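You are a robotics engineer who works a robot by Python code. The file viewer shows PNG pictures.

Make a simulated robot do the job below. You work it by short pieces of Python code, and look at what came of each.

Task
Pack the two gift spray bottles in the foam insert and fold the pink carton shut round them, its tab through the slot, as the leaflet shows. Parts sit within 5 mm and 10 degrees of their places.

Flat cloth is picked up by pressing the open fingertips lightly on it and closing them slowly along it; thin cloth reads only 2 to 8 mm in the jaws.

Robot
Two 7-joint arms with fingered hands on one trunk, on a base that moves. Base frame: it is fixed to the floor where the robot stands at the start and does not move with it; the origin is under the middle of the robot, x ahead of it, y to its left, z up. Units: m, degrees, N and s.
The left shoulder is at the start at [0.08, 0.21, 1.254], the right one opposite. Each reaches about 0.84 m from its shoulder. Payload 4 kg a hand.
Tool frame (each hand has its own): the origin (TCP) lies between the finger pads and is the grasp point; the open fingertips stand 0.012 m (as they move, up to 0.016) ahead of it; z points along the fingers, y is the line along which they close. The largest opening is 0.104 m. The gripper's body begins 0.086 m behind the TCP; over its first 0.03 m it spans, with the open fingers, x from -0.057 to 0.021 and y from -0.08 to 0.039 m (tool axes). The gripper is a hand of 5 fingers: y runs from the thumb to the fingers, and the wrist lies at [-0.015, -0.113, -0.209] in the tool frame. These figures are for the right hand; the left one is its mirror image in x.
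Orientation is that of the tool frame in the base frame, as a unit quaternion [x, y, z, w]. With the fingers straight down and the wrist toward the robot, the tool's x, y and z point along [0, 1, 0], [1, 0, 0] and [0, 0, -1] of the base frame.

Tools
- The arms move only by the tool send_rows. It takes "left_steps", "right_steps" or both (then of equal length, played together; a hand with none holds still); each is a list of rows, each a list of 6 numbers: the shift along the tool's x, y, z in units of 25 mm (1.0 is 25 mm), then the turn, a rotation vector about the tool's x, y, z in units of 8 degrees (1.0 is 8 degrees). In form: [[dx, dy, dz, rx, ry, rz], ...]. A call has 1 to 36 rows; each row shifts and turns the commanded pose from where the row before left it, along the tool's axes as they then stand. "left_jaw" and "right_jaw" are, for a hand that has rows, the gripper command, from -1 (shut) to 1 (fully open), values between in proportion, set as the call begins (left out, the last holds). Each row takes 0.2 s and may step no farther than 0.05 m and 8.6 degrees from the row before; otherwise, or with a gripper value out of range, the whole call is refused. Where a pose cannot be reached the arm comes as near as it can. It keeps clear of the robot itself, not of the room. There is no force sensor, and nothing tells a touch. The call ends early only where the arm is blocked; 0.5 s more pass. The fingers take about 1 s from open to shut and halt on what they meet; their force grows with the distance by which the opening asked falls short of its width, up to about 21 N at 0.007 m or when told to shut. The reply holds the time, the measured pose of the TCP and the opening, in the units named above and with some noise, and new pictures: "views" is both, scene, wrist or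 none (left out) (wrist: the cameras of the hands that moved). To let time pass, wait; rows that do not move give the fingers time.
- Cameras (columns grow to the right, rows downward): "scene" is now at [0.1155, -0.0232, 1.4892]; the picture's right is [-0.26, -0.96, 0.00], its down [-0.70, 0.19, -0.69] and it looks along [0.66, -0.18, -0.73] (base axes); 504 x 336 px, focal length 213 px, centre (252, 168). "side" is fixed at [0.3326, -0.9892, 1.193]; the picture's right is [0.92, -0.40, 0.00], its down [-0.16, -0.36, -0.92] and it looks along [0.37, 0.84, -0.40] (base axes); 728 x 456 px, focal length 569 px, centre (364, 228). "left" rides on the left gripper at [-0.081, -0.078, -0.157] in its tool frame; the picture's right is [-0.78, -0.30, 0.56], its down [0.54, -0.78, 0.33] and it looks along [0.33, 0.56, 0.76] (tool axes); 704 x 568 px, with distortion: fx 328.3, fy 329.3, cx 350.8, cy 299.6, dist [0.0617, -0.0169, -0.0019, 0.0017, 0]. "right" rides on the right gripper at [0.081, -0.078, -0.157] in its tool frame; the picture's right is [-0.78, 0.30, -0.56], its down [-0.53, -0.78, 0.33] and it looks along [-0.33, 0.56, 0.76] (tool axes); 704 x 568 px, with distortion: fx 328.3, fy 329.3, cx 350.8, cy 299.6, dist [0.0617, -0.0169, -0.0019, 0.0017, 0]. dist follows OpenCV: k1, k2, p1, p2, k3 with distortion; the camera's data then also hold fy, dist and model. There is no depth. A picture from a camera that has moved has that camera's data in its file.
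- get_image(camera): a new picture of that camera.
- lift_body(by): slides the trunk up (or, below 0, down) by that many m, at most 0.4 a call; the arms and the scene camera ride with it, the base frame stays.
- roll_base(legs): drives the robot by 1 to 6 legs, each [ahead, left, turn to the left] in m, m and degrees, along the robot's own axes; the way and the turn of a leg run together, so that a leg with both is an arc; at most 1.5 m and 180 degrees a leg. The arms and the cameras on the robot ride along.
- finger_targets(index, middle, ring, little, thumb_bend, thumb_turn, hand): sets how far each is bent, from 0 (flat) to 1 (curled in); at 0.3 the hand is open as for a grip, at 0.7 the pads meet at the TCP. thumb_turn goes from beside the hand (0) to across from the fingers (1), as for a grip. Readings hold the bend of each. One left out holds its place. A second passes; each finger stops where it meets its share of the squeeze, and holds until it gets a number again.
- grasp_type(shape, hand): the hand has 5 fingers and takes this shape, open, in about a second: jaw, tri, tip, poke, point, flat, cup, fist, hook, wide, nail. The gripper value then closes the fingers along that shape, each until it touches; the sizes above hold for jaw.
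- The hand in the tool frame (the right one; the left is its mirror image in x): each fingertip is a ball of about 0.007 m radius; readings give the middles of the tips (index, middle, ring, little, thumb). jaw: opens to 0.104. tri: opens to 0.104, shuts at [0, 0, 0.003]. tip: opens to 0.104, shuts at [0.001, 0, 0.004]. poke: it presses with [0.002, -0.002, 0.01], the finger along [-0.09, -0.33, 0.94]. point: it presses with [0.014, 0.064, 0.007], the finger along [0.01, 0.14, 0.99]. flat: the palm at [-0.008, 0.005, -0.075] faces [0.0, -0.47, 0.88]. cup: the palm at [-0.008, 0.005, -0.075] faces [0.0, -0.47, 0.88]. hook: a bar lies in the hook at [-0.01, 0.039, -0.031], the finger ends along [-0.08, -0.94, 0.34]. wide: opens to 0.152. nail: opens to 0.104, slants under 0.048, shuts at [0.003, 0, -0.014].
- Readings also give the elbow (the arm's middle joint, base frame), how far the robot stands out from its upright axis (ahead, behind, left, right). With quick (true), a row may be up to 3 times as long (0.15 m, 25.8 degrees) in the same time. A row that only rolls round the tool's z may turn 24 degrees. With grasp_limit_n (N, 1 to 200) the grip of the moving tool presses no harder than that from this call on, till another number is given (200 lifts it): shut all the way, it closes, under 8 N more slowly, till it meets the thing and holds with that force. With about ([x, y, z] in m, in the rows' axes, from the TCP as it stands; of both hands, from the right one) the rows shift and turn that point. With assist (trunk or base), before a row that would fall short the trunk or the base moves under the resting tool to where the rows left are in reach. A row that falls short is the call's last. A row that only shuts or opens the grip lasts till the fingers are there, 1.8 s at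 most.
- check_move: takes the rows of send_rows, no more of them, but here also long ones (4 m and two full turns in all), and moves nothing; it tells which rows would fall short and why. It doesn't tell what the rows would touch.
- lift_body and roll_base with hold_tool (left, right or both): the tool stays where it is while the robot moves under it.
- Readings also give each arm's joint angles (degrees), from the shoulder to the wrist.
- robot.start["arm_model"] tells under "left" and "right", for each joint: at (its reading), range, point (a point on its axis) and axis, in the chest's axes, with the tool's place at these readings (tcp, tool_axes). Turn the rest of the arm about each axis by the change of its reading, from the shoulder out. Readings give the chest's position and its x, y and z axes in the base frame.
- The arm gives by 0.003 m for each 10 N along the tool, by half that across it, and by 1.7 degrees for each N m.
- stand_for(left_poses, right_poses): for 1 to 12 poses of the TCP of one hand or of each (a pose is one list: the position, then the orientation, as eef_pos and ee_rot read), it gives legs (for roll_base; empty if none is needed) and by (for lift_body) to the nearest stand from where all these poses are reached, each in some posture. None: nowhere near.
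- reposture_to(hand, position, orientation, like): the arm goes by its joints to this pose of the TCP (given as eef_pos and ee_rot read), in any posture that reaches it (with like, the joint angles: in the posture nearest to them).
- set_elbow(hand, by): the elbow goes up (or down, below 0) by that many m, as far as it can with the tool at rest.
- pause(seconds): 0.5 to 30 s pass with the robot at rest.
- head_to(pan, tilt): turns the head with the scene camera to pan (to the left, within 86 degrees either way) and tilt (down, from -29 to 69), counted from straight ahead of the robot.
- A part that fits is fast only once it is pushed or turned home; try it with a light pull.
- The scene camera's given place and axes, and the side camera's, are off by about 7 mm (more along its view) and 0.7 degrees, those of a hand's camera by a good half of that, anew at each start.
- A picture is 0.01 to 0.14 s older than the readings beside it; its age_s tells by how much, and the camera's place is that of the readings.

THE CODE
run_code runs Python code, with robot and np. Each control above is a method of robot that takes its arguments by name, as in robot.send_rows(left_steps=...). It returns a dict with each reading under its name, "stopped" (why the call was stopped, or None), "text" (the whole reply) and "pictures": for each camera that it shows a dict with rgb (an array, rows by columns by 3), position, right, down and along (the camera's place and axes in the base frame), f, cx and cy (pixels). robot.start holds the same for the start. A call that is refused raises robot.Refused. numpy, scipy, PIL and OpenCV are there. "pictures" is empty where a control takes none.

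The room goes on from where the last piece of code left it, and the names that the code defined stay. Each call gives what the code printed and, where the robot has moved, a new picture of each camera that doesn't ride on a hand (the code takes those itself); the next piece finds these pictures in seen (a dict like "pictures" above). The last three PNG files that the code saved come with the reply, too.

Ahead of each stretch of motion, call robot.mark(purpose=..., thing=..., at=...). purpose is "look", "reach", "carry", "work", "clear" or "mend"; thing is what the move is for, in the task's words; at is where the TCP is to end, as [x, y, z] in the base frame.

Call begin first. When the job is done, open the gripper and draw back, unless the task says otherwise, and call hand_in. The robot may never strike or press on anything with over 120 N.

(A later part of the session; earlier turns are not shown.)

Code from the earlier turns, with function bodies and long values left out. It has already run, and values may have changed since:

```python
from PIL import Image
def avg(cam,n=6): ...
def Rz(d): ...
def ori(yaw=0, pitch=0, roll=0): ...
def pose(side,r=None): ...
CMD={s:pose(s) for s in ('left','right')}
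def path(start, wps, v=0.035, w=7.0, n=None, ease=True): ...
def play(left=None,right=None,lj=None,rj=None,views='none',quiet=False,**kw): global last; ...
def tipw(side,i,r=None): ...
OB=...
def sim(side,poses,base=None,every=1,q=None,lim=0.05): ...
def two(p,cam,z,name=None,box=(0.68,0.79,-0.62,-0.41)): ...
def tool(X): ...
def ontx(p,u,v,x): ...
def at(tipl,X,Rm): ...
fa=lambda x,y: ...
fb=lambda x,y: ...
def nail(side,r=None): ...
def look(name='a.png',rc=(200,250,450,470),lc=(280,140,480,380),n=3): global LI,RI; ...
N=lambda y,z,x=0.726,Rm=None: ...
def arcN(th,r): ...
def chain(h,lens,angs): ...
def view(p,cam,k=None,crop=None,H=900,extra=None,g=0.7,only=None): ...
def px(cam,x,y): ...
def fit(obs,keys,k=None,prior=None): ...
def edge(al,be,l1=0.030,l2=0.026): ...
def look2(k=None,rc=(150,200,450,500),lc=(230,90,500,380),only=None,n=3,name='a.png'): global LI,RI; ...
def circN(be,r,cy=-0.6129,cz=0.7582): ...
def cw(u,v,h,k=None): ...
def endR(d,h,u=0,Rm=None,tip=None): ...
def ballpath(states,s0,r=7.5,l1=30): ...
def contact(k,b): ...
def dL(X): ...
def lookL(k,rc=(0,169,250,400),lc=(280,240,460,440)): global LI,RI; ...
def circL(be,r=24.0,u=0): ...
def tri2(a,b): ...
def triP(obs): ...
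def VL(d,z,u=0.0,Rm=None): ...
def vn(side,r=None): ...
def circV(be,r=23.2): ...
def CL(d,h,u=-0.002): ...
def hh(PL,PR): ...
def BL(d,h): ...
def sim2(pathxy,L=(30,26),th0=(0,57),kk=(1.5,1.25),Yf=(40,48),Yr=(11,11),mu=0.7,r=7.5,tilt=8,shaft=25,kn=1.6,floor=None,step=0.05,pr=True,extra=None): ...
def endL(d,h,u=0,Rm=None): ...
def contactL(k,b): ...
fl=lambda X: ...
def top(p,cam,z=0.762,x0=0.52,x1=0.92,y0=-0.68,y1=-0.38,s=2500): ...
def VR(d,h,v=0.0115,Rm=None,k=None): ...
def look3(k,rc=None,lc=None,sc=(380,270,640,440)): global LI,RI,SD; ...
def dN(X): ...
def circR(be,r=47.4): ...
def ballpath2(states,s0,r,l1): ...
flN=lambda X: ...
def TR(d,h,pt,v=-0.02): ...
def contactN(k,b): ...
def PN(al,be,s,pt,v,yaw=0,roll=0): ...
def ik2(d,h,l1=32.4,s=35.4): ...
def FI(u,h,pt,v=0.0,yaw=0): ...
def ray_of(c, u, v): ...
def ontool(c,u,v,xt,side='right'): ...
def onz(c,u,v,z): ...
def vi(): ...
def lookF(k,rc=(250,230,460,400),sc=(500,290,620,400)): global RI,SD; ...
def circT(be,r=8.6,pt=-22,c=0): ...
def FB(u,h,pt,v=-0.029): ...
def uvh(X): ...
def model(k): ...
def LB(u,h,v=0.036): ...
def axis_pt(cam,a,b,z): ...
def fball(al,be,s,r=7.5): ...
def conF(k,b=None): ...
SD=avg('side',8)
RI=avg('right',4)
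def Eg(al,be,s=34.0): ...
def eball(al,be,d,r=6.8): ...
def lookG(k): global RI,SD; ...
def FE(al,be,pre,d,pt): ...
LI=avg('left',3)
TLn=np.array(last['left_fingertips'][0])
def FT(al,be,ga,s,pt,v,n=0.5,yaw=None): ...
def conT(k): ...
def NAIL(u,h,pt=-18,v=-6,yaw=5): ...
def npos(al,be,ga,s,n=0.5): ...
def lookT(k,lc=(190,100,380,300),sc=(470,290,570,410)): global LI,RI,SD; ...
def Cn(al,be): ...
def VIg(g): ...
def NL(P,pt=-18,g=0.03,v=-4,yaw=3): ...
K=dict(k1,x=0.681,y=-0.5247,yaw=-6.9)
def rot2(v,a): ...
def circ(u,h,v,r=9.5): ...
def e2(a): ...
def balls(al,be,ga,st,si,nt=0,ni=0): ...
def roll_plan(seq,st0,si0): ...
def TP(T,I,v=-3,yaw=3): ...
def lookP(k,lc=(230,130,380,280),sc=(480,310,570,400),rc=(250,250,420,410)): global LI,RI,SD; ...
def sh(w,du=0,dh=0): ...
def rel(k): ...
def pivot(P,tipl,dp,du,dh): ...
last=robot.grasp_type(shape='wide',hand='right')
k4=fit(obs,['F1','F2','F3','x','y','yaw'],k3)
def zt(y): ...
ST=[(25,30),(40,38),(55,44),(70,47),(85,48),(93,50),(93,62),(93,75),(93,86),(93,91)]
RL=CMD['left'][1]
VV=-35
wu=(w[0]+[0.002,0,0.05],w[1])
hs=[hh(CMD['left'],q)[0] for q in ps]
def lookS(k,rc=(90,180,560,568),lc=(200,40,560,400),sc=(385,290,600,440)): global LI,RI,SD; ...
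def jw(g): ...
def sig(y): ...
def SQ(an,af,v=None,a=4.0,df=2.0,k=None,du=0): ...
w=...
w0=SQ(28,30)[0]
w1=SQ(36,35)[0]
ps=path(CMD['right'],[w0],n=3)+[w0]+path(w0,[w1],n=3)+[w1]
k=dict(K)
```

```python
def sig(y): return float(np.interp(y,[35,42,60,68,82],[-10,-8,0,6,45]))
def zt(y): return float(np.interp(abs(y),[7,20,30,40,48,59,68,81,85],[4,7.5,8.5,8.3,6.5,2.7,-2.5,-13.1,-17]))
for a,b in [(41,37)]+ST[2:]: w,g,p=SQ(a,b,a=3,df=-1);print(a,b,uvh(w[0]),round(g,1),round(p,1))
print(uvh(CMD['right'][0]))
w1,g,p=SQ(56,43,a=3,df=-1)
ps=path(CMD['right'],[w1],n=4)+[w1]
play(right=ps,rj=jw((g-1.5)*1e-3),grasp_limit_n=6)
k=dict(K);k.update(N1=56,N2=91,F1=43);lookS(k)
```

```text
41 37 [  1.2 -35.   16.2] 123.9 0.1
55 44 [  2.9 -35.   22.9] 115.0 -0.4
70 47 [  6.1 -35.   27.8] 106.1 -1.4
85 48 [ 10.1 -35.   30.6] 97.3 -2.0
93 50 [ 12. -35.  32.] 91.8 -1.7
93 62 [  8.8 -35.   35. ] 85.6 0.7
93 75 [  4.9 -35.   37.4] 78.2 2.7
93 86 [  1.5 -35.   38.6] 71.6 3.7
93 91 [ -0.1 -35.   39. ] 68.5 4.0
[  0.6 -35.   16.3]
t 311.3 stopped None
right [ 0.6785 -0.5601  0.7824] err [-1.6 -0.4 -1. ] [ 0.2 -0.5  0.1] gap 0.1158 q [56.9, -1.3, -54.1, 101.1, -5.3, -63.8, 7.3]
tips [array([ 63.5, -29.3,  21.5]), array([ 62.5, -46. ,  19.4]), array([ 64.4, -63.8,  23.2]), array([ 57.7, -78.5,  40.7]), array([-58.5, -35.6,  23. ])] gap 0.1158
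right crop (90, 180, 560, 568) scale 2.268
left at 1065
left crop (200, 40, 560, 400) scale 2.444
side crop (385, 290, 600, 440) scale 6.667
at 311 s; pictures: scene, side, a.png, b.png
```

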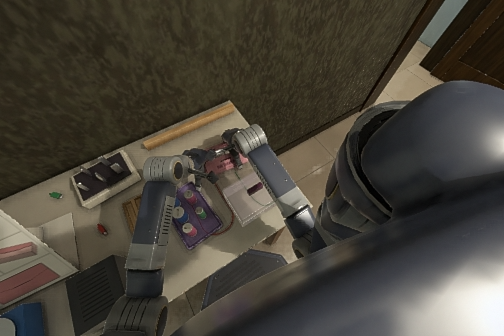

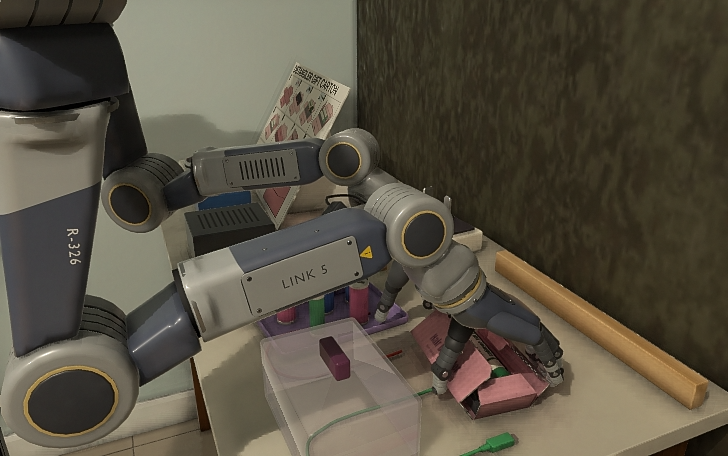

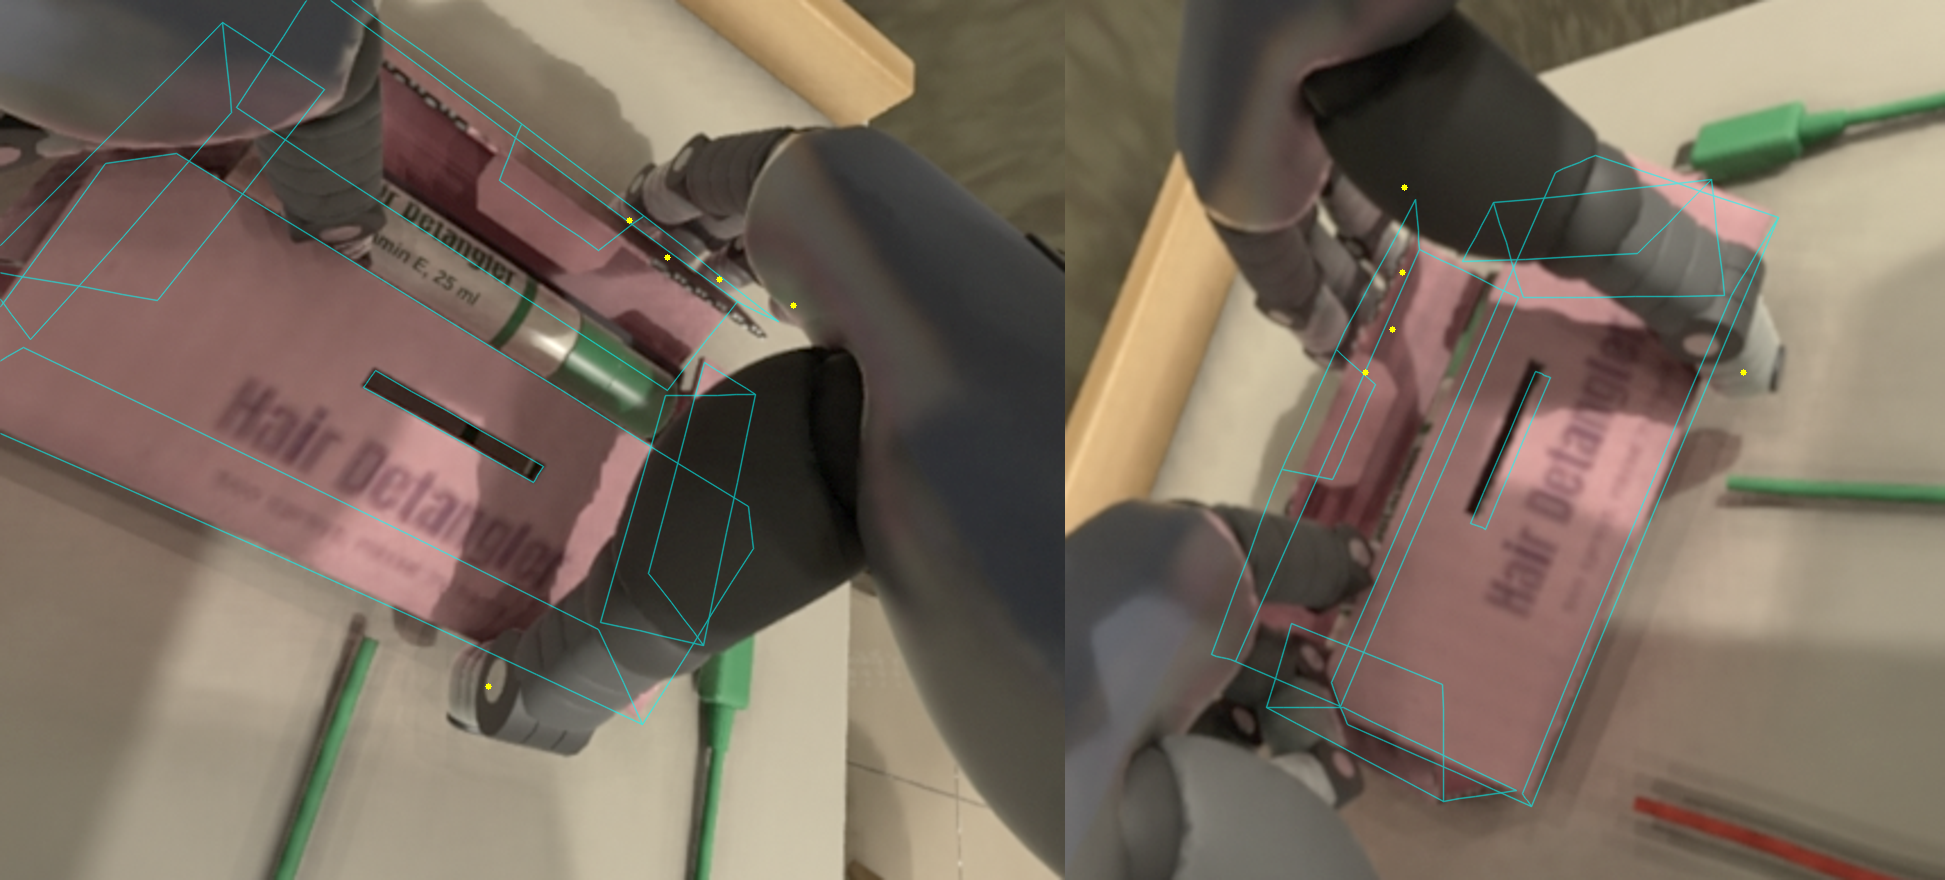

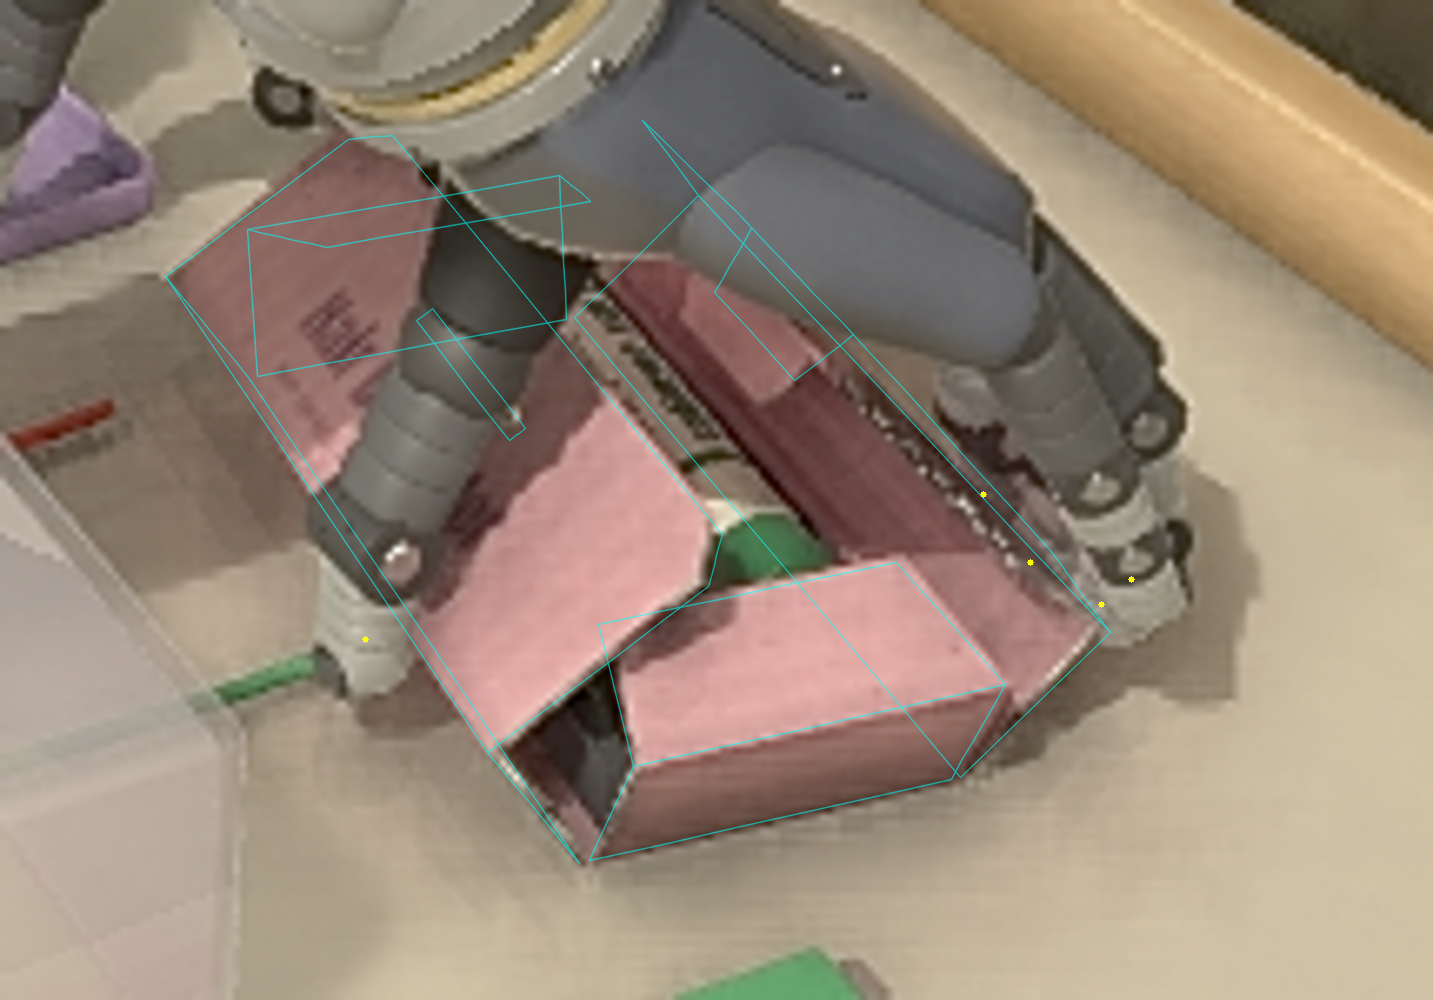

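```python
print(last['right_bend'],last['right_fingertips'])
RL=CMD['left'][1]
L1=at(TLn,cw(0.008,0.036,0.050),RL);L2=at(TLn,cw(0.008,0.055,0.072),RL)
pl=path(CMD['left'],[L1,L2],v=0.018);hs=[hh(q,CMD['right'])[0] for q in pl];print(hs);assert min(hs)>0.008
robot.mark(purpose='clear',thing='pink carton (left finger out of the groove)',at=[float(x) for x in L2[0]])
play(left=pl)
robot.mark(purpose='work',thing='near wall and slotted lid of the pink carton',at=[float(x) for x in SQ(90,48,a=3,df=-1)[0][0]])
w1,g,p=SQ(74,47,a=3,df=-1.5)
ps=path(CMD['right'],[w1],n=3)+[w1]
play(right=ps,rj=jw((g-1.0)*1e-3),grasp_limit_n=6)
print(last['right_bend'])
k=dict(K);k.update(N1=74,N2=89,F1=48,F2=86);lookS(k,lc=(200,100,560,460))
```

```text
[0.29, 0.29, 0.28, 0.31, 0.38, 0.97] [[0.0062, 0.0617, 0.0], [-0.0106, 0.0607, 0.0021], [-0.0283, 0.0626, -0.0018], [-0.043, 0.0558, -0.0193], [0.0001, -0.0603, -0.0009]]
[np.float64(0.0156), np.float64(0.0164), np.float64(0.0173), np.float64(0.0217), np.float64(0.0263), np.float64(0.0293)]
t 313.8 stopped None
left [ 0.6709 -0.4192  0.8378] err [-0.2  1.8 -1.2] [ 0.  -0.1 -0. ] gap 0.0993 q [-25.1, 23.8, -9.8, 85.7, 12.1, -75.4, -13.5]
t 315.0 stopped None
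right [ 0.6844 -0.5622  0.7887] err [ 0.4 -1.9 -0.4] [ 0.2 -0.6  0. ] gap 0.0958 q [55.9, 1.7, -54.8, 101.2, -4.1, -66.7, 9.5]
[0.3, 0.32, 0.28, 0.36, 0.36, 0.97]
tips [array([ 67.3, -31.2,  24.6]), array([ 64.3, -47.7,  23. ]), array([ 70.7, -64. ,  29. ]), array([ 61.5, -80.1,  44.7]), array([-49.5, -36.8,  27.8])] gap 0.0958
right crop (90, 180, 560, 568) scale 2.268
left at 1065
left crop (200, 100, 560, 460) scale 2.444
side crop (385, 290, 600, 440) scale 6.667
at 315 s; pictures: scene, side, a.png, b.png
```

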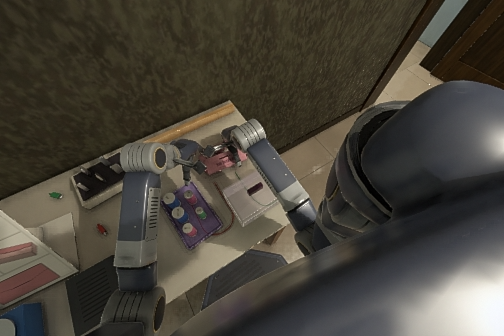

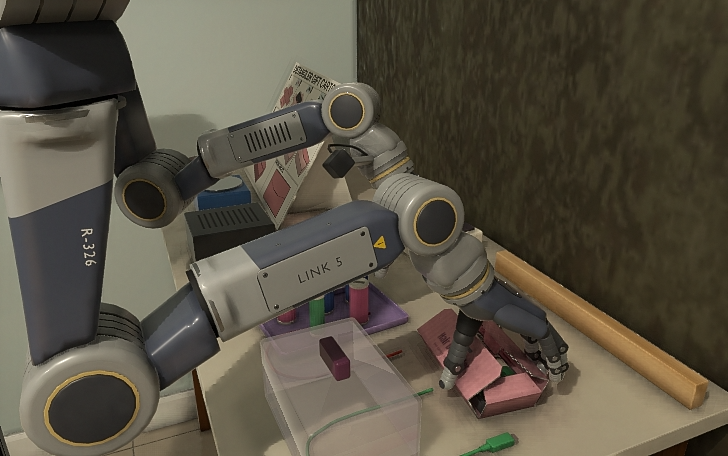

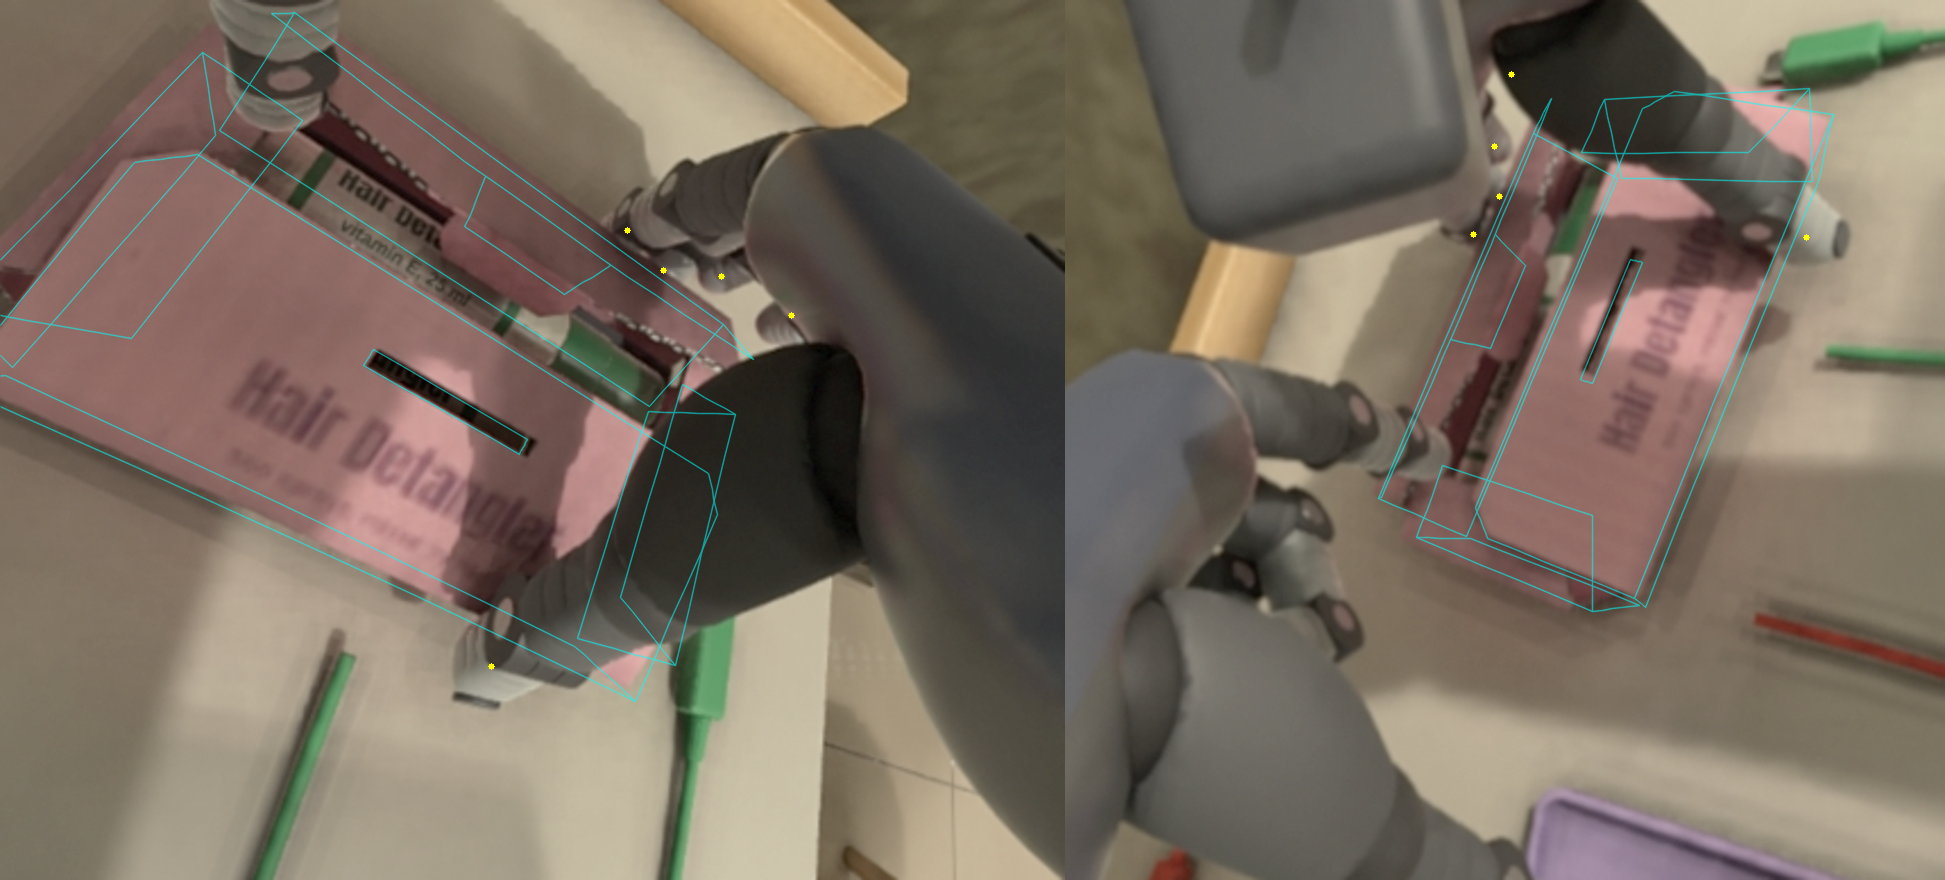

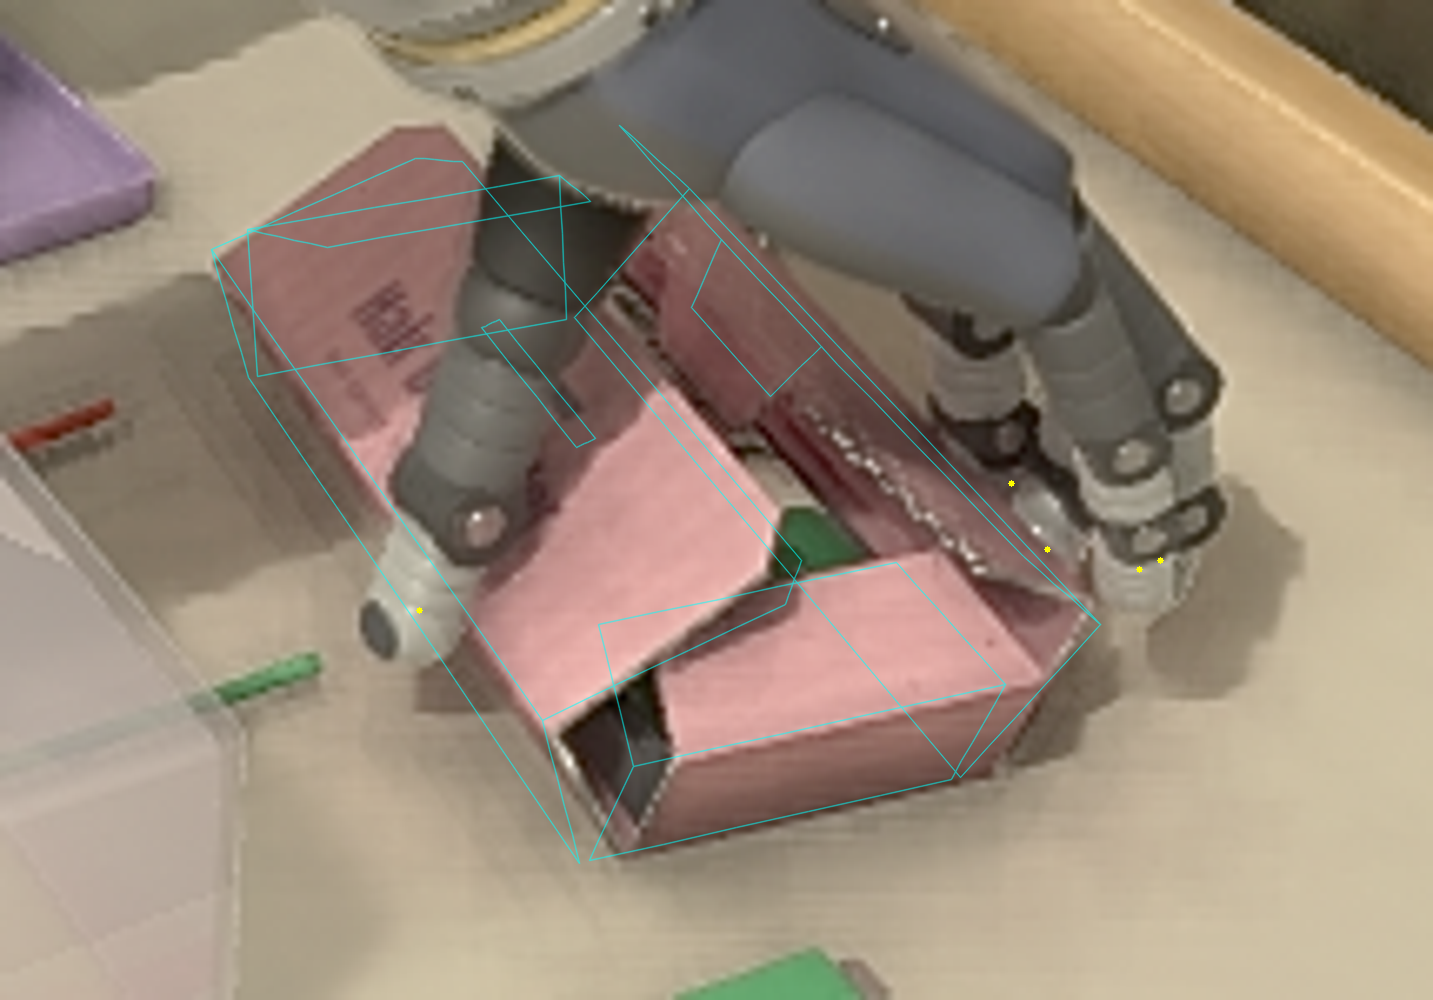

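```python
obs=[('R0n',px('side',626,853)),('R1n',px('side',676,758)),('R1f',px('side',1041,677)),('R2f',px('side',935,553)),('N1r',px('side',552,737)),('N2r',px('side',767,572)),('N3r',px('side',780,517)),('N1l',px('side',212,265)),('N2l',px('side',397,128)),('N3l',px('side',442,124)),
('F1r',px('side',1092,603)),('F2r',px('side',985,574)),('T1r',px('side',742,428)),
('N3l',px('right',196,152)),('N2l',px('right',124,156)),('T1l',px('right',443,246)),('T0l',px('right',452,213)),('T0r',px('right',588,302)),('F1l',px('right',228,22)),
('N1l',px('left',1632-1065,598)),('T0l',px('left',1487-1065,352)),('T0r',px('left',1532-1065,245)),('T1l',px('left',1510-1065,360))]
k4=fit(obs,['x','y','yaw','N1','N2','F1','F2','F3','tilt'],k)
lookS(k4,lc=(200,100,560,460))
M=model(k4)
for n in ['N1r','N3r','F1r','T0r','T1r']: print(n,(Rz(-k4['yaw'])@(M[n]-[k4['x'],k4['y'],k4['z']])*1e3).round(1))
```

```text
{'x': 0.6853, 'y': -0.5239, 'yaw': -5.0739, 'N1': 67.6009, 'N2': 83.0477, 'F1': 76.7788, 'F2': 69.0419, 'F3': 129.4742, 'tilt': -3.6943} res px [ 0.2 -0.   1.4 -0.3 -0.1  1.2 -0.9  1.6  3.3 -2.9  5.1 -0.6  5.   0.3 -0.5 -1.6  0.3  0.7  0.6  1.  -5.3  0.4 -2.6 -2.7 -0.7 -3.1 -5.2 -2.4 -2.7  0.7 -1.   0.3 -0.9  2.4 -1.2  0.4 11.5  3.5  2.8
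 -0.7 -1.5  0.4 -3.  -0.2 -1.2  0.2]
tips [array([ 67.3, -31.2,  24.6]), array([ 64.3, -47.7,  23. ]), array([ 70.7, -64. ,  29. ]), array([ 61.5, -80.1,  44.7]), array([-49.5, -36.8,  27.8])] gap 0.0958
right crop (90, 180, 560, 568) scale 2.268
left at 1065
left crop (200, 100, 560, 460) scale 2.444
side crop (385, 290, 600, 440) scale 6.667
N1r [-45.7 -71.3  30.7]
N3r [  0.3 -64.4  52.8]
F1r [ 45.3 -71.4  28.9]
T0r [ 17.6 -18.   50.5]
T1r [ 17.9 -14.5  37.4]
at 315 s; pictures: a.png, b.png
```

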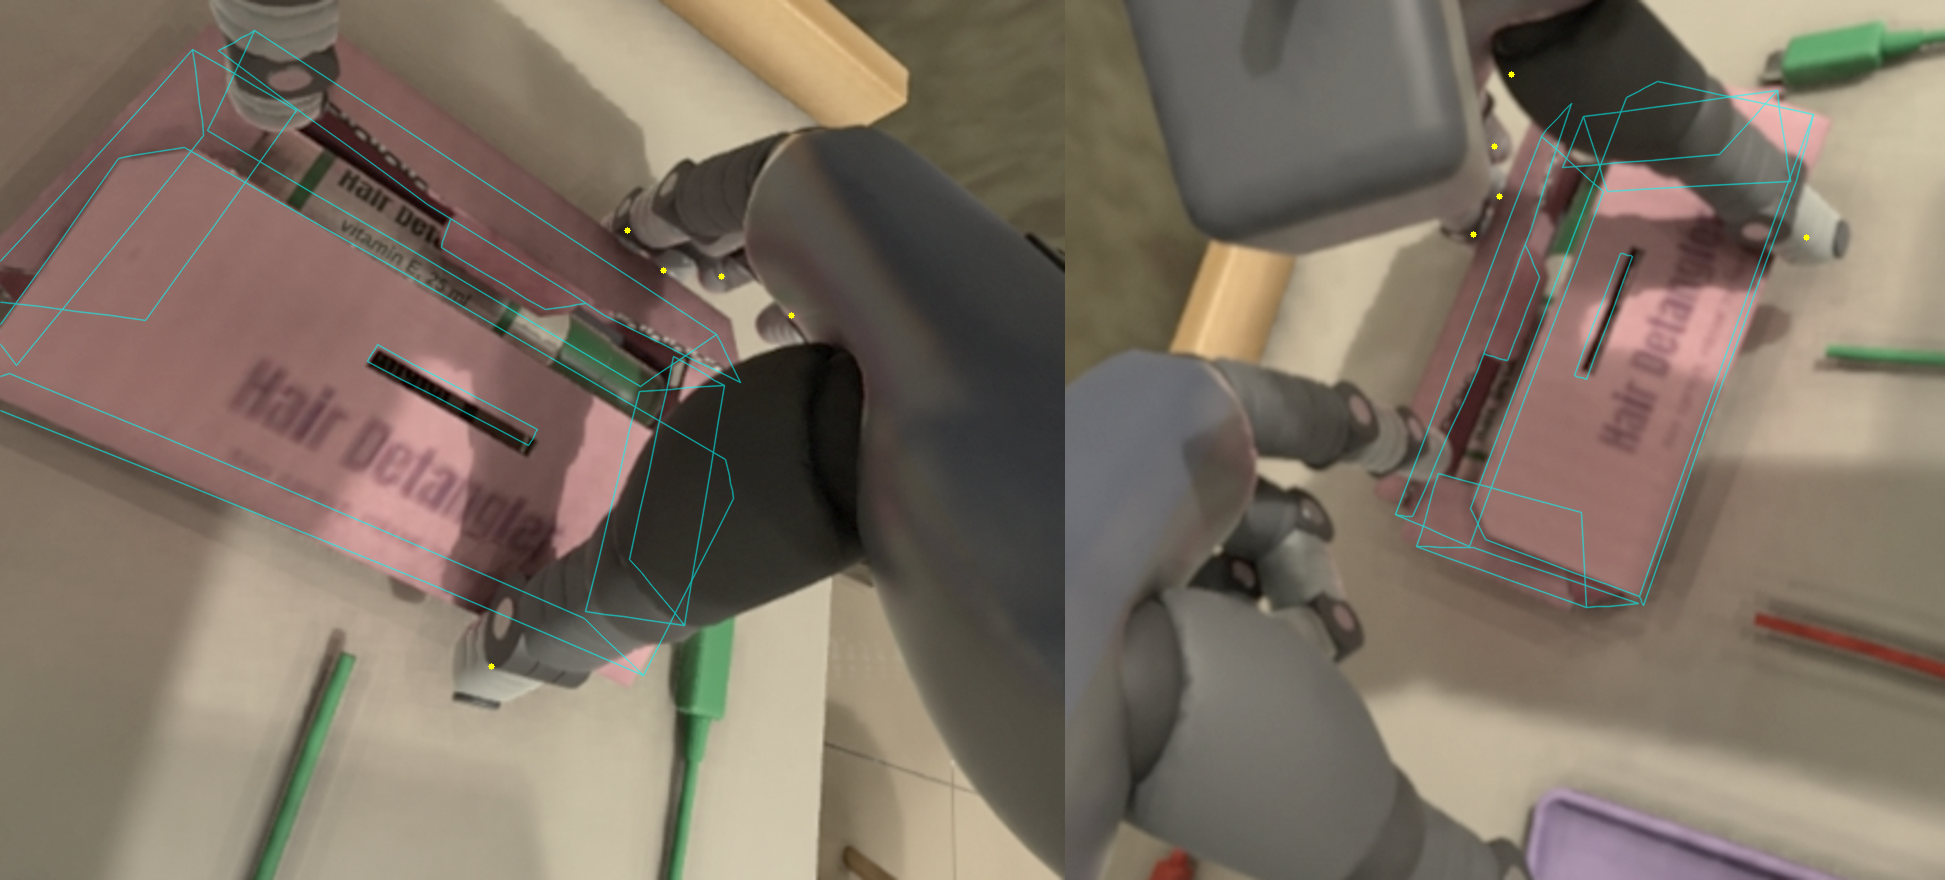

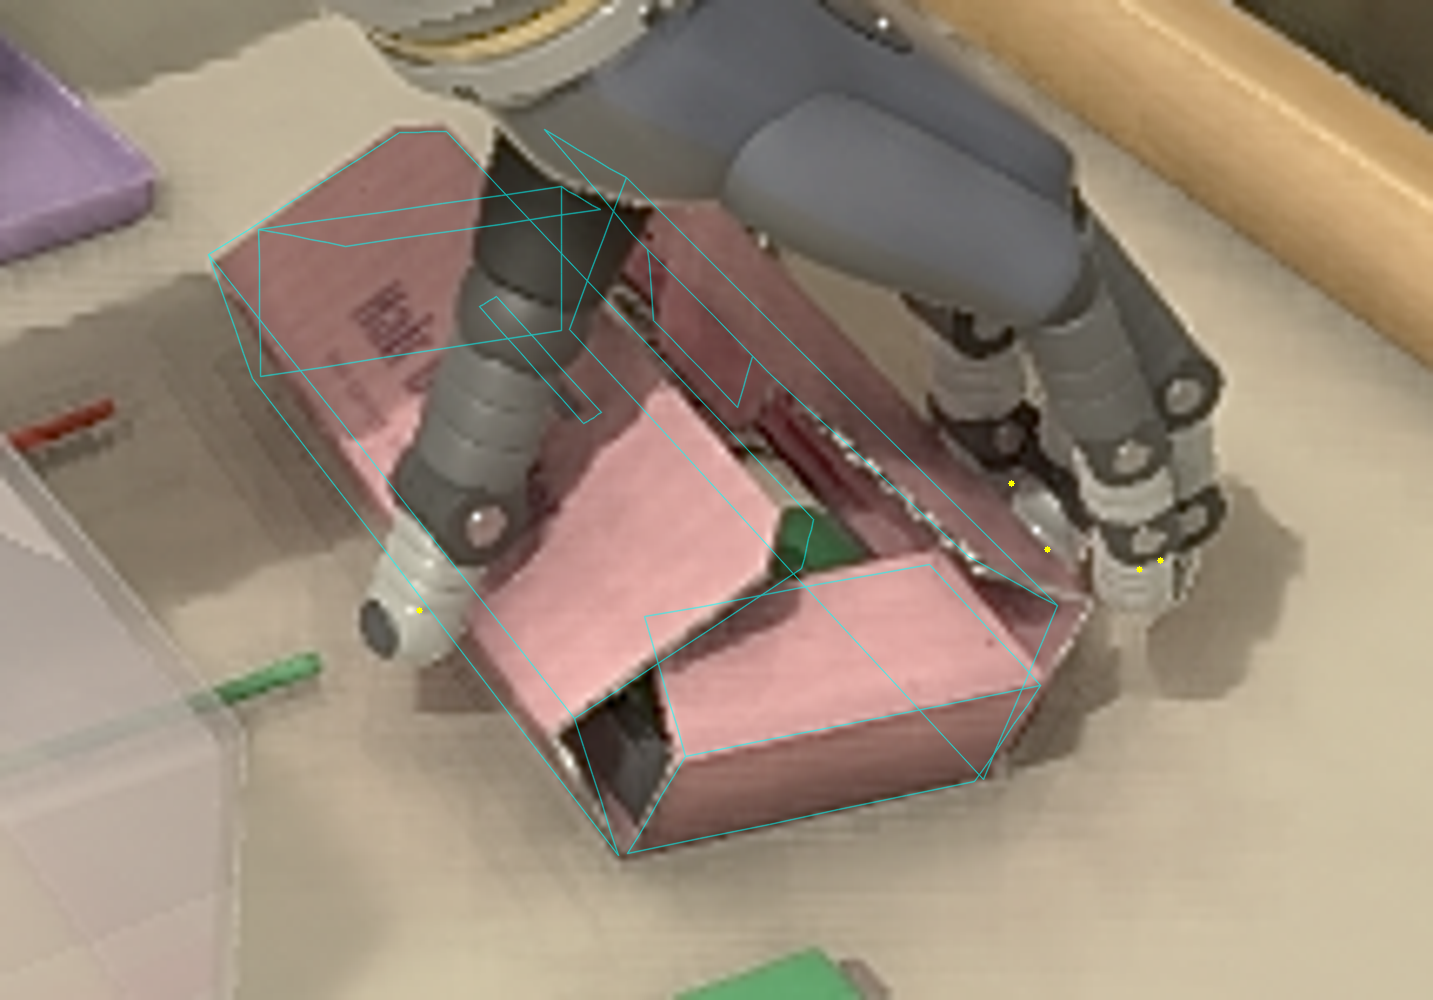

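```python
obs2=[o_ for o_ in obs if o_[0]!='F1l']+[('F1l',px('left',1376-1065,490)),('N1r',px('left',1831-1065,120))]
k4=fit(obs2,['x','y','yaw','N1','N2','F1','F2','F3'],k)
lookS(k4,lc=(200,100,560,460))
def pts(k4,names=('N1r','N3r','Sal','Sbl','F1r','T0r','T1r')):
    M=model(k4)
    print({n:tuple((Rz(-k4['yaw'])@(M[n]-[k4['x'],k4['y'],k4['z']])*1e3).round(1)[[0,2]].tolist()) for n in names})
pts(k4)
```

```text
{'x': 0.6883, 'y': -0.5257, 'yaw': -7.5845, 'N1': 62.5996, 'N2': 86.5269, 'F1': 65.5637, 'F2': 90.8585, 'F3': 110.6253} res px [ 0.3 -0.1 -0.5 -0.   0.3 -0.  -0.3  0.3 -0.8 -0.9  0.5 -0.1  0.6  0.5  0.5 -0.9  0.7 -0.   0.7  0.1  0.4 -0.7 -0.4  0.1  1.   0.9 -2.2 -1.6  0.2  0.6  1.3  1.4  2.4  2.2 -1.3  1.2  0.9 -0.1 -1.5
 -0.4 -1.7  0.2 -0.2 -0.4 -1.9  1.7 -0.2 -0.1]
tips [array([ 67.3, -31.2,  24.6]), array([ 64.3, -47.7,  23. ]), array([ 70.7, -64. ,  29. ]), array([ 61.5, -80.1,  44.7]), array([-49.5, -36.8,  27.8])] gap 0.0958
right crop (90, 180, 560, 568) scale 2.268
left at 1065
left crop (200, 100, 560, 460) scale 2.444
side crop (385, 290, 600, 440) scale 6.667
{'N1r': (-50.2, 28.8), 'N3r': (-6.4, 54.9), 'Sal': (-21.9, 45.7), 'Sbl': (-18.8, 47.5), 'F1r': (49.8, 31.9), 'T0r': (17.5, 45.9), 'T1r': (16.8, 32.8)}
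at 315 s; pictures: a.png, b.png
```

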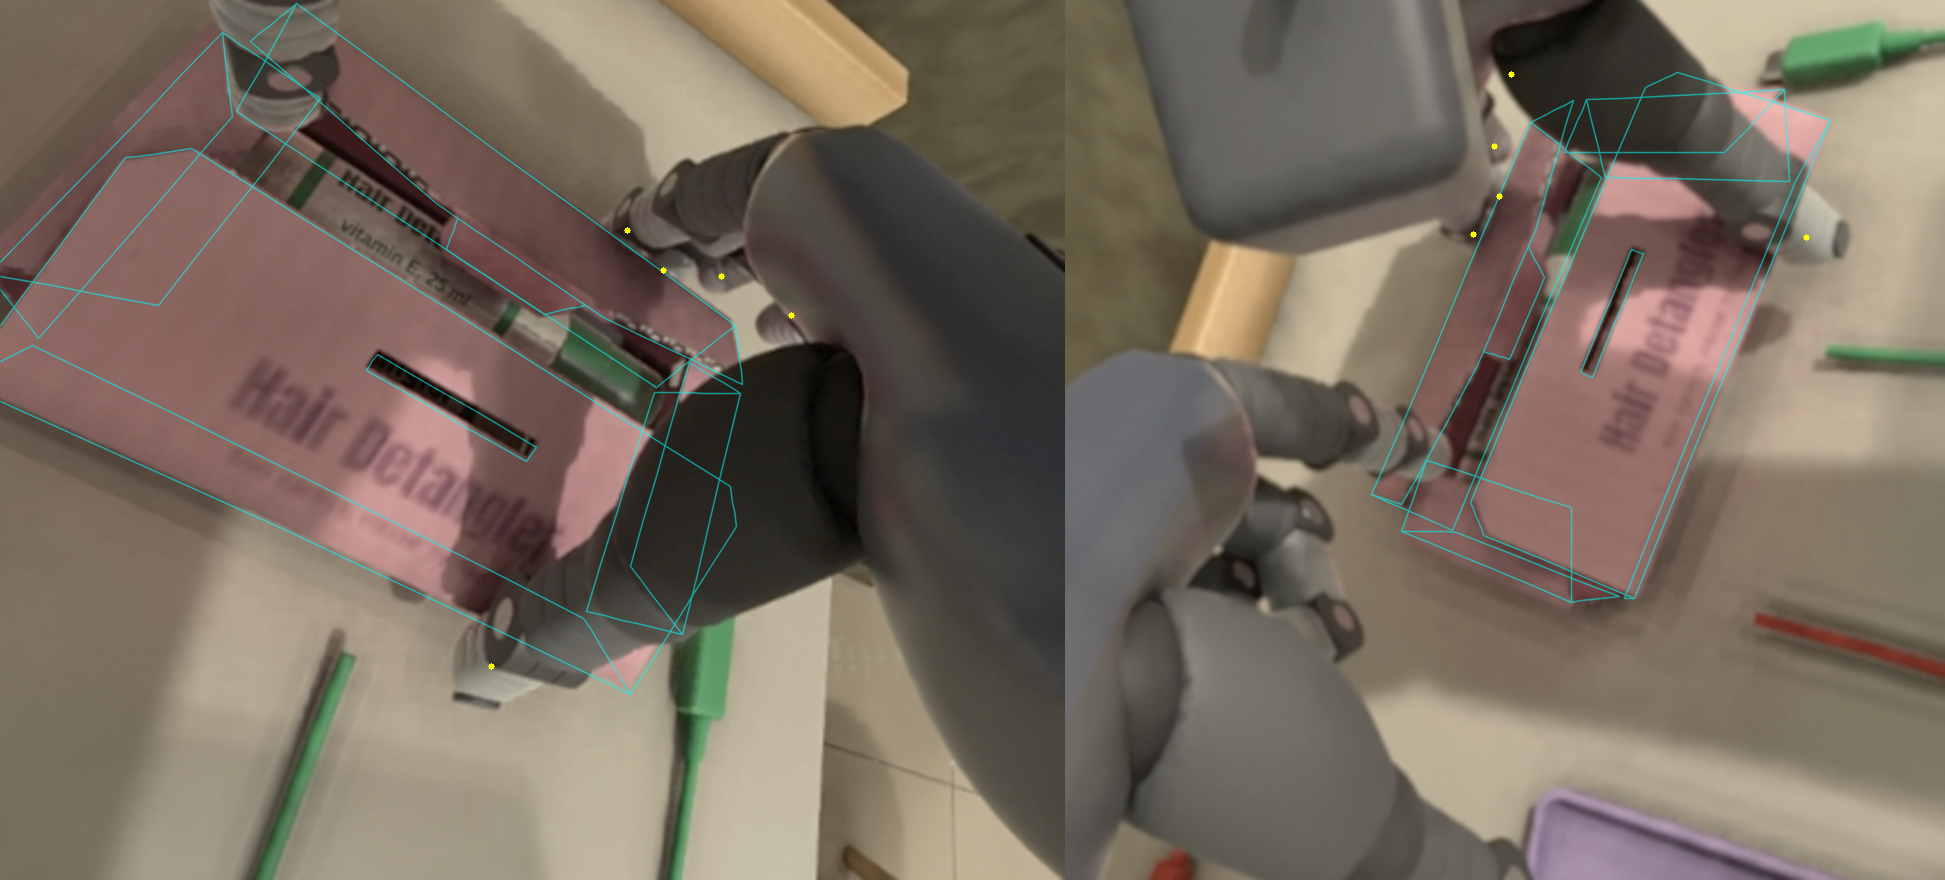

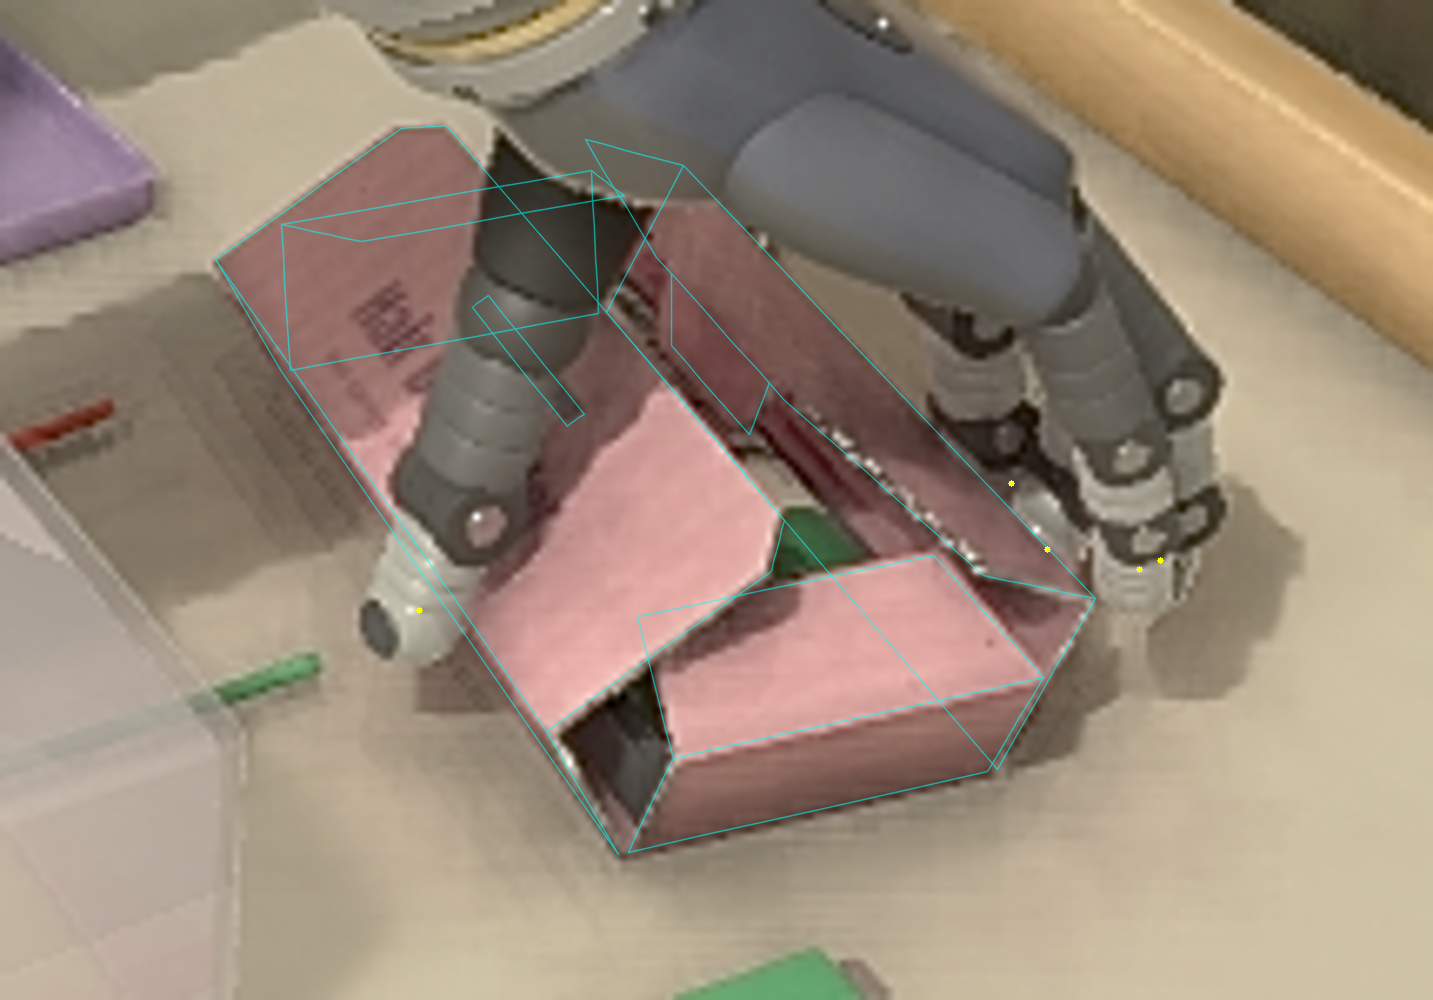

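```python
K.update(k4)
Cf=np.array([35.3+35*np.cos(np.radians(K['F1'])),35*np.sin(np.radians(K['F1']))]);print(Cf)
def LB(u,v,h,Rm=None): return at(TLn,cw(u*1e-3,v*1e-3,h*1e-3),RL if Rm is None else Rm)
La=LB(Cf[0]+3.4,38,Cf[1]+6.3+5);Lb=LB(Cf[0]-2,42,Cf[1]+30)
pl=path(CMD['left'],[Lb,La],v=0.018);hs=[hh(q,CMD['right'])[0] for q in pl];print(hs,hh(LB(58,38,34),sh(CMD['right'],4,1.5))[0]);assert min(hs)>0.008
sim('left',pl,None,3)
robot.mark(purpose='reach',thing='far wall of the pink carton (to hold it back)',at=[float(x) for x in La[0]])
play(left=pl)
def lookL(k,rc=(150,130,400,380),lc=(250,220,470,440),sc=(440,290,580,420)):
    global SD,RI,LI
    ex=np.array([pose('left')[0]+pose('left')[1]@TLn]);SD=avg('side',6);LI=avg('left',3);RI=avg('right',3)
    print('left tip',uvh(ex[0]))
    a=view(RI,'right',k,rc,H=880,extra=ex);print('left at',a.shape[1]);b=view(LI,'left',k,lc,H=880,extra=ex)
    Image.fromarray(np.hstack([a,b])).save('a.png');Image.fromarray(view(SD,'side',k,sc,H=900,extra=ex)).save('b.png')
lookL(K)
```

```text
[49.7788 31.8648]
[np.float64(0.0304), np.float64(0.0185), np.float64(0.0078), np.float64(-0.0013), np.float64(-0.0121), np.float64(-0.0173)] -0.0236
Traceback (most recent call last):
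  File "code251", line 5, in <module>
    pl=path(CMD['left'],[Lb,La],v=0.018);hs=[hh(q,CMD['right'])[0] for q in pl];print(hs,hh(LB(58,38,34),sh(CMD['right'],4,1.5))[0]);assert min(hs)>0.008
                                                                                                                                            ^^^^^^^^^^^^^
AssertionError
at 315 s; pictures: none, as the robot has not moved
```

```python
PR2=sh(CMD['right'],4,1.5)
for vv in (38,48,58):
  for yw in (-47,-60,-75,-90):
    row=[]
    for pt in (-2.5,8,18):
      for ro in (0,-12,12):
        Rm=ori(yw,pt,ro);row.append(round(min(hh(LB(53,vv,40,Rm),CMD['right'])[0],hh(LB(57,vv,34,Rm),PR2)[0])*1e3))
    print(vv,yw,row)
print(CMD['left'][0],hh(LB(53,38,40),CMD['right']))
```

```text
38 -47 [-23, 3, -16, 2, 18, 10, 32, 42, 35]
38 -60 [2, 29, -7, 27, 46, 22, 54, 68, 52]
38 -75 [35, 60, 22, 59, 79, 50, 84, 97, 77]
38 -90 [67, 79, 55, 83, 90, 78, 94, 100, 90]
48 -47 [-15, 12, -16, 10, 28, 12, 39, 51, 42]
48 -60 [12, 38, 1, 36, 56, 30, 62, 78, 59]
48 -75 [45, 68, 32, 69, 88, 59, 93, 107, 86]
48 -90 [76, 88, 64, 93, 99, 88, 104, 109, 100]
58 -47 [-6, 21, -12, 19, 38, 17, 46, 60, 47]
58 -60 [22, 48, 10, 46, 66, 38, 72, 88, 66]
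58 -75 [54, 77, 42, 79, 98, 69, 103, 117, 95]
58 -90 [85, 97, 74, 103, 108, 98, 114, 119, 110]
[ 0.6711 -0.421   0.839 ] (np.float64(-0.0193), array([-0.081, -0.078, -0.157]), np.float64(0.025), array([ 0.081, -0.078, -0.157]), np.float64(0.025))
at 315 s; pictures: none, as the robot has not moved
```

```python
RL=ori(-68,-2.5,0)
La=LB(Cf[0]+3.4,40,Cf[1]+6.3+5);Lb=LB(Cf[0]-4,44,Cf[1]+32)
pl=path(CMD['left'],[Lb,La],v=0.018,w=6);hs=[hh(q,CMD['right'])[0] for q in pl];print(hs,hh(LB(58,40,34),PR2)[0]);assert min(hs)>0.012
sim('left',pl,None,3)
robot.mark(purpose='reach',thing='far wall of the pink carton (to hold it back)',at=[float(x) for x in La[0]])
play(left=pl)
def lookL(k,rc=(150,130,400,380),lc=(250,220,470,440),sc=(440,290,580,420)):
    global SD,RI,LI
    ex=np.array([pose('left')[0]+pose('left')[1]@TLn]);SD=avg('side',6);LI=avg('left',3);RI=avg('right',3)
    print('left tip',uvh(ex[0]))
    a=view(RI,'right',k,rc,H=880,extra=ex);print('left at',a.shape[1]);b=view(LI,'left',k,lc,H=880,extra=ex)
    Image.fromarray(np.hstack([a,b])).save('a.png');Image.fromarray(view(SD,'side',k,sc,H=900,extra=ex)).save('b.png')
lookL(K)
```

```text
[np.float64(0.0331), np.float64(0.0306), np.float64(0.0303), np.float64(0.0331), np.float64(0.0337), np.float64(0.0271), np.float64(0.0241)] 0.0217
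0 [ 0.6821 -0.4221  0.8388] [-24.  26.  -9.  82.  15. -75. -17.] elb [ 0.39 -0.18  0.94] 0.0 0.0 {'spools': 0.044}
3 [ 0.7285 -0.4301  0.8332] [-21.  37.  -9.  64.  27. -74. -38.] elb [ 0.44 -0.19  0.97] 0.0 0.0 {}
6 [ 0.7405 -0.437   0.8101] [-21.  40.  -9.  55.  29. -70. -45.] elb [ 0.45 -0.2   0.98] 0.0 0.0 {}
t 317.2 stopped None
left [ 0.7425 -0.437   0.8117] err [2.  0.  1.6] [ 0.  -0.4  0. ] gap 0.0993 q [-21.2, 39.5, -9.5, 56.9, 29.2, -69.8, -44.0]
left tip [55.2 40.3 44.7]
right crop (150, 130, 400, 380) scale 3.52
left at 880
left crop (250, 220, 470, 440) scale 4.0
side crop (440, 290, 580, 420) scale 6.923
at 317 s; pictures: scene, side, a.png, b.png
```

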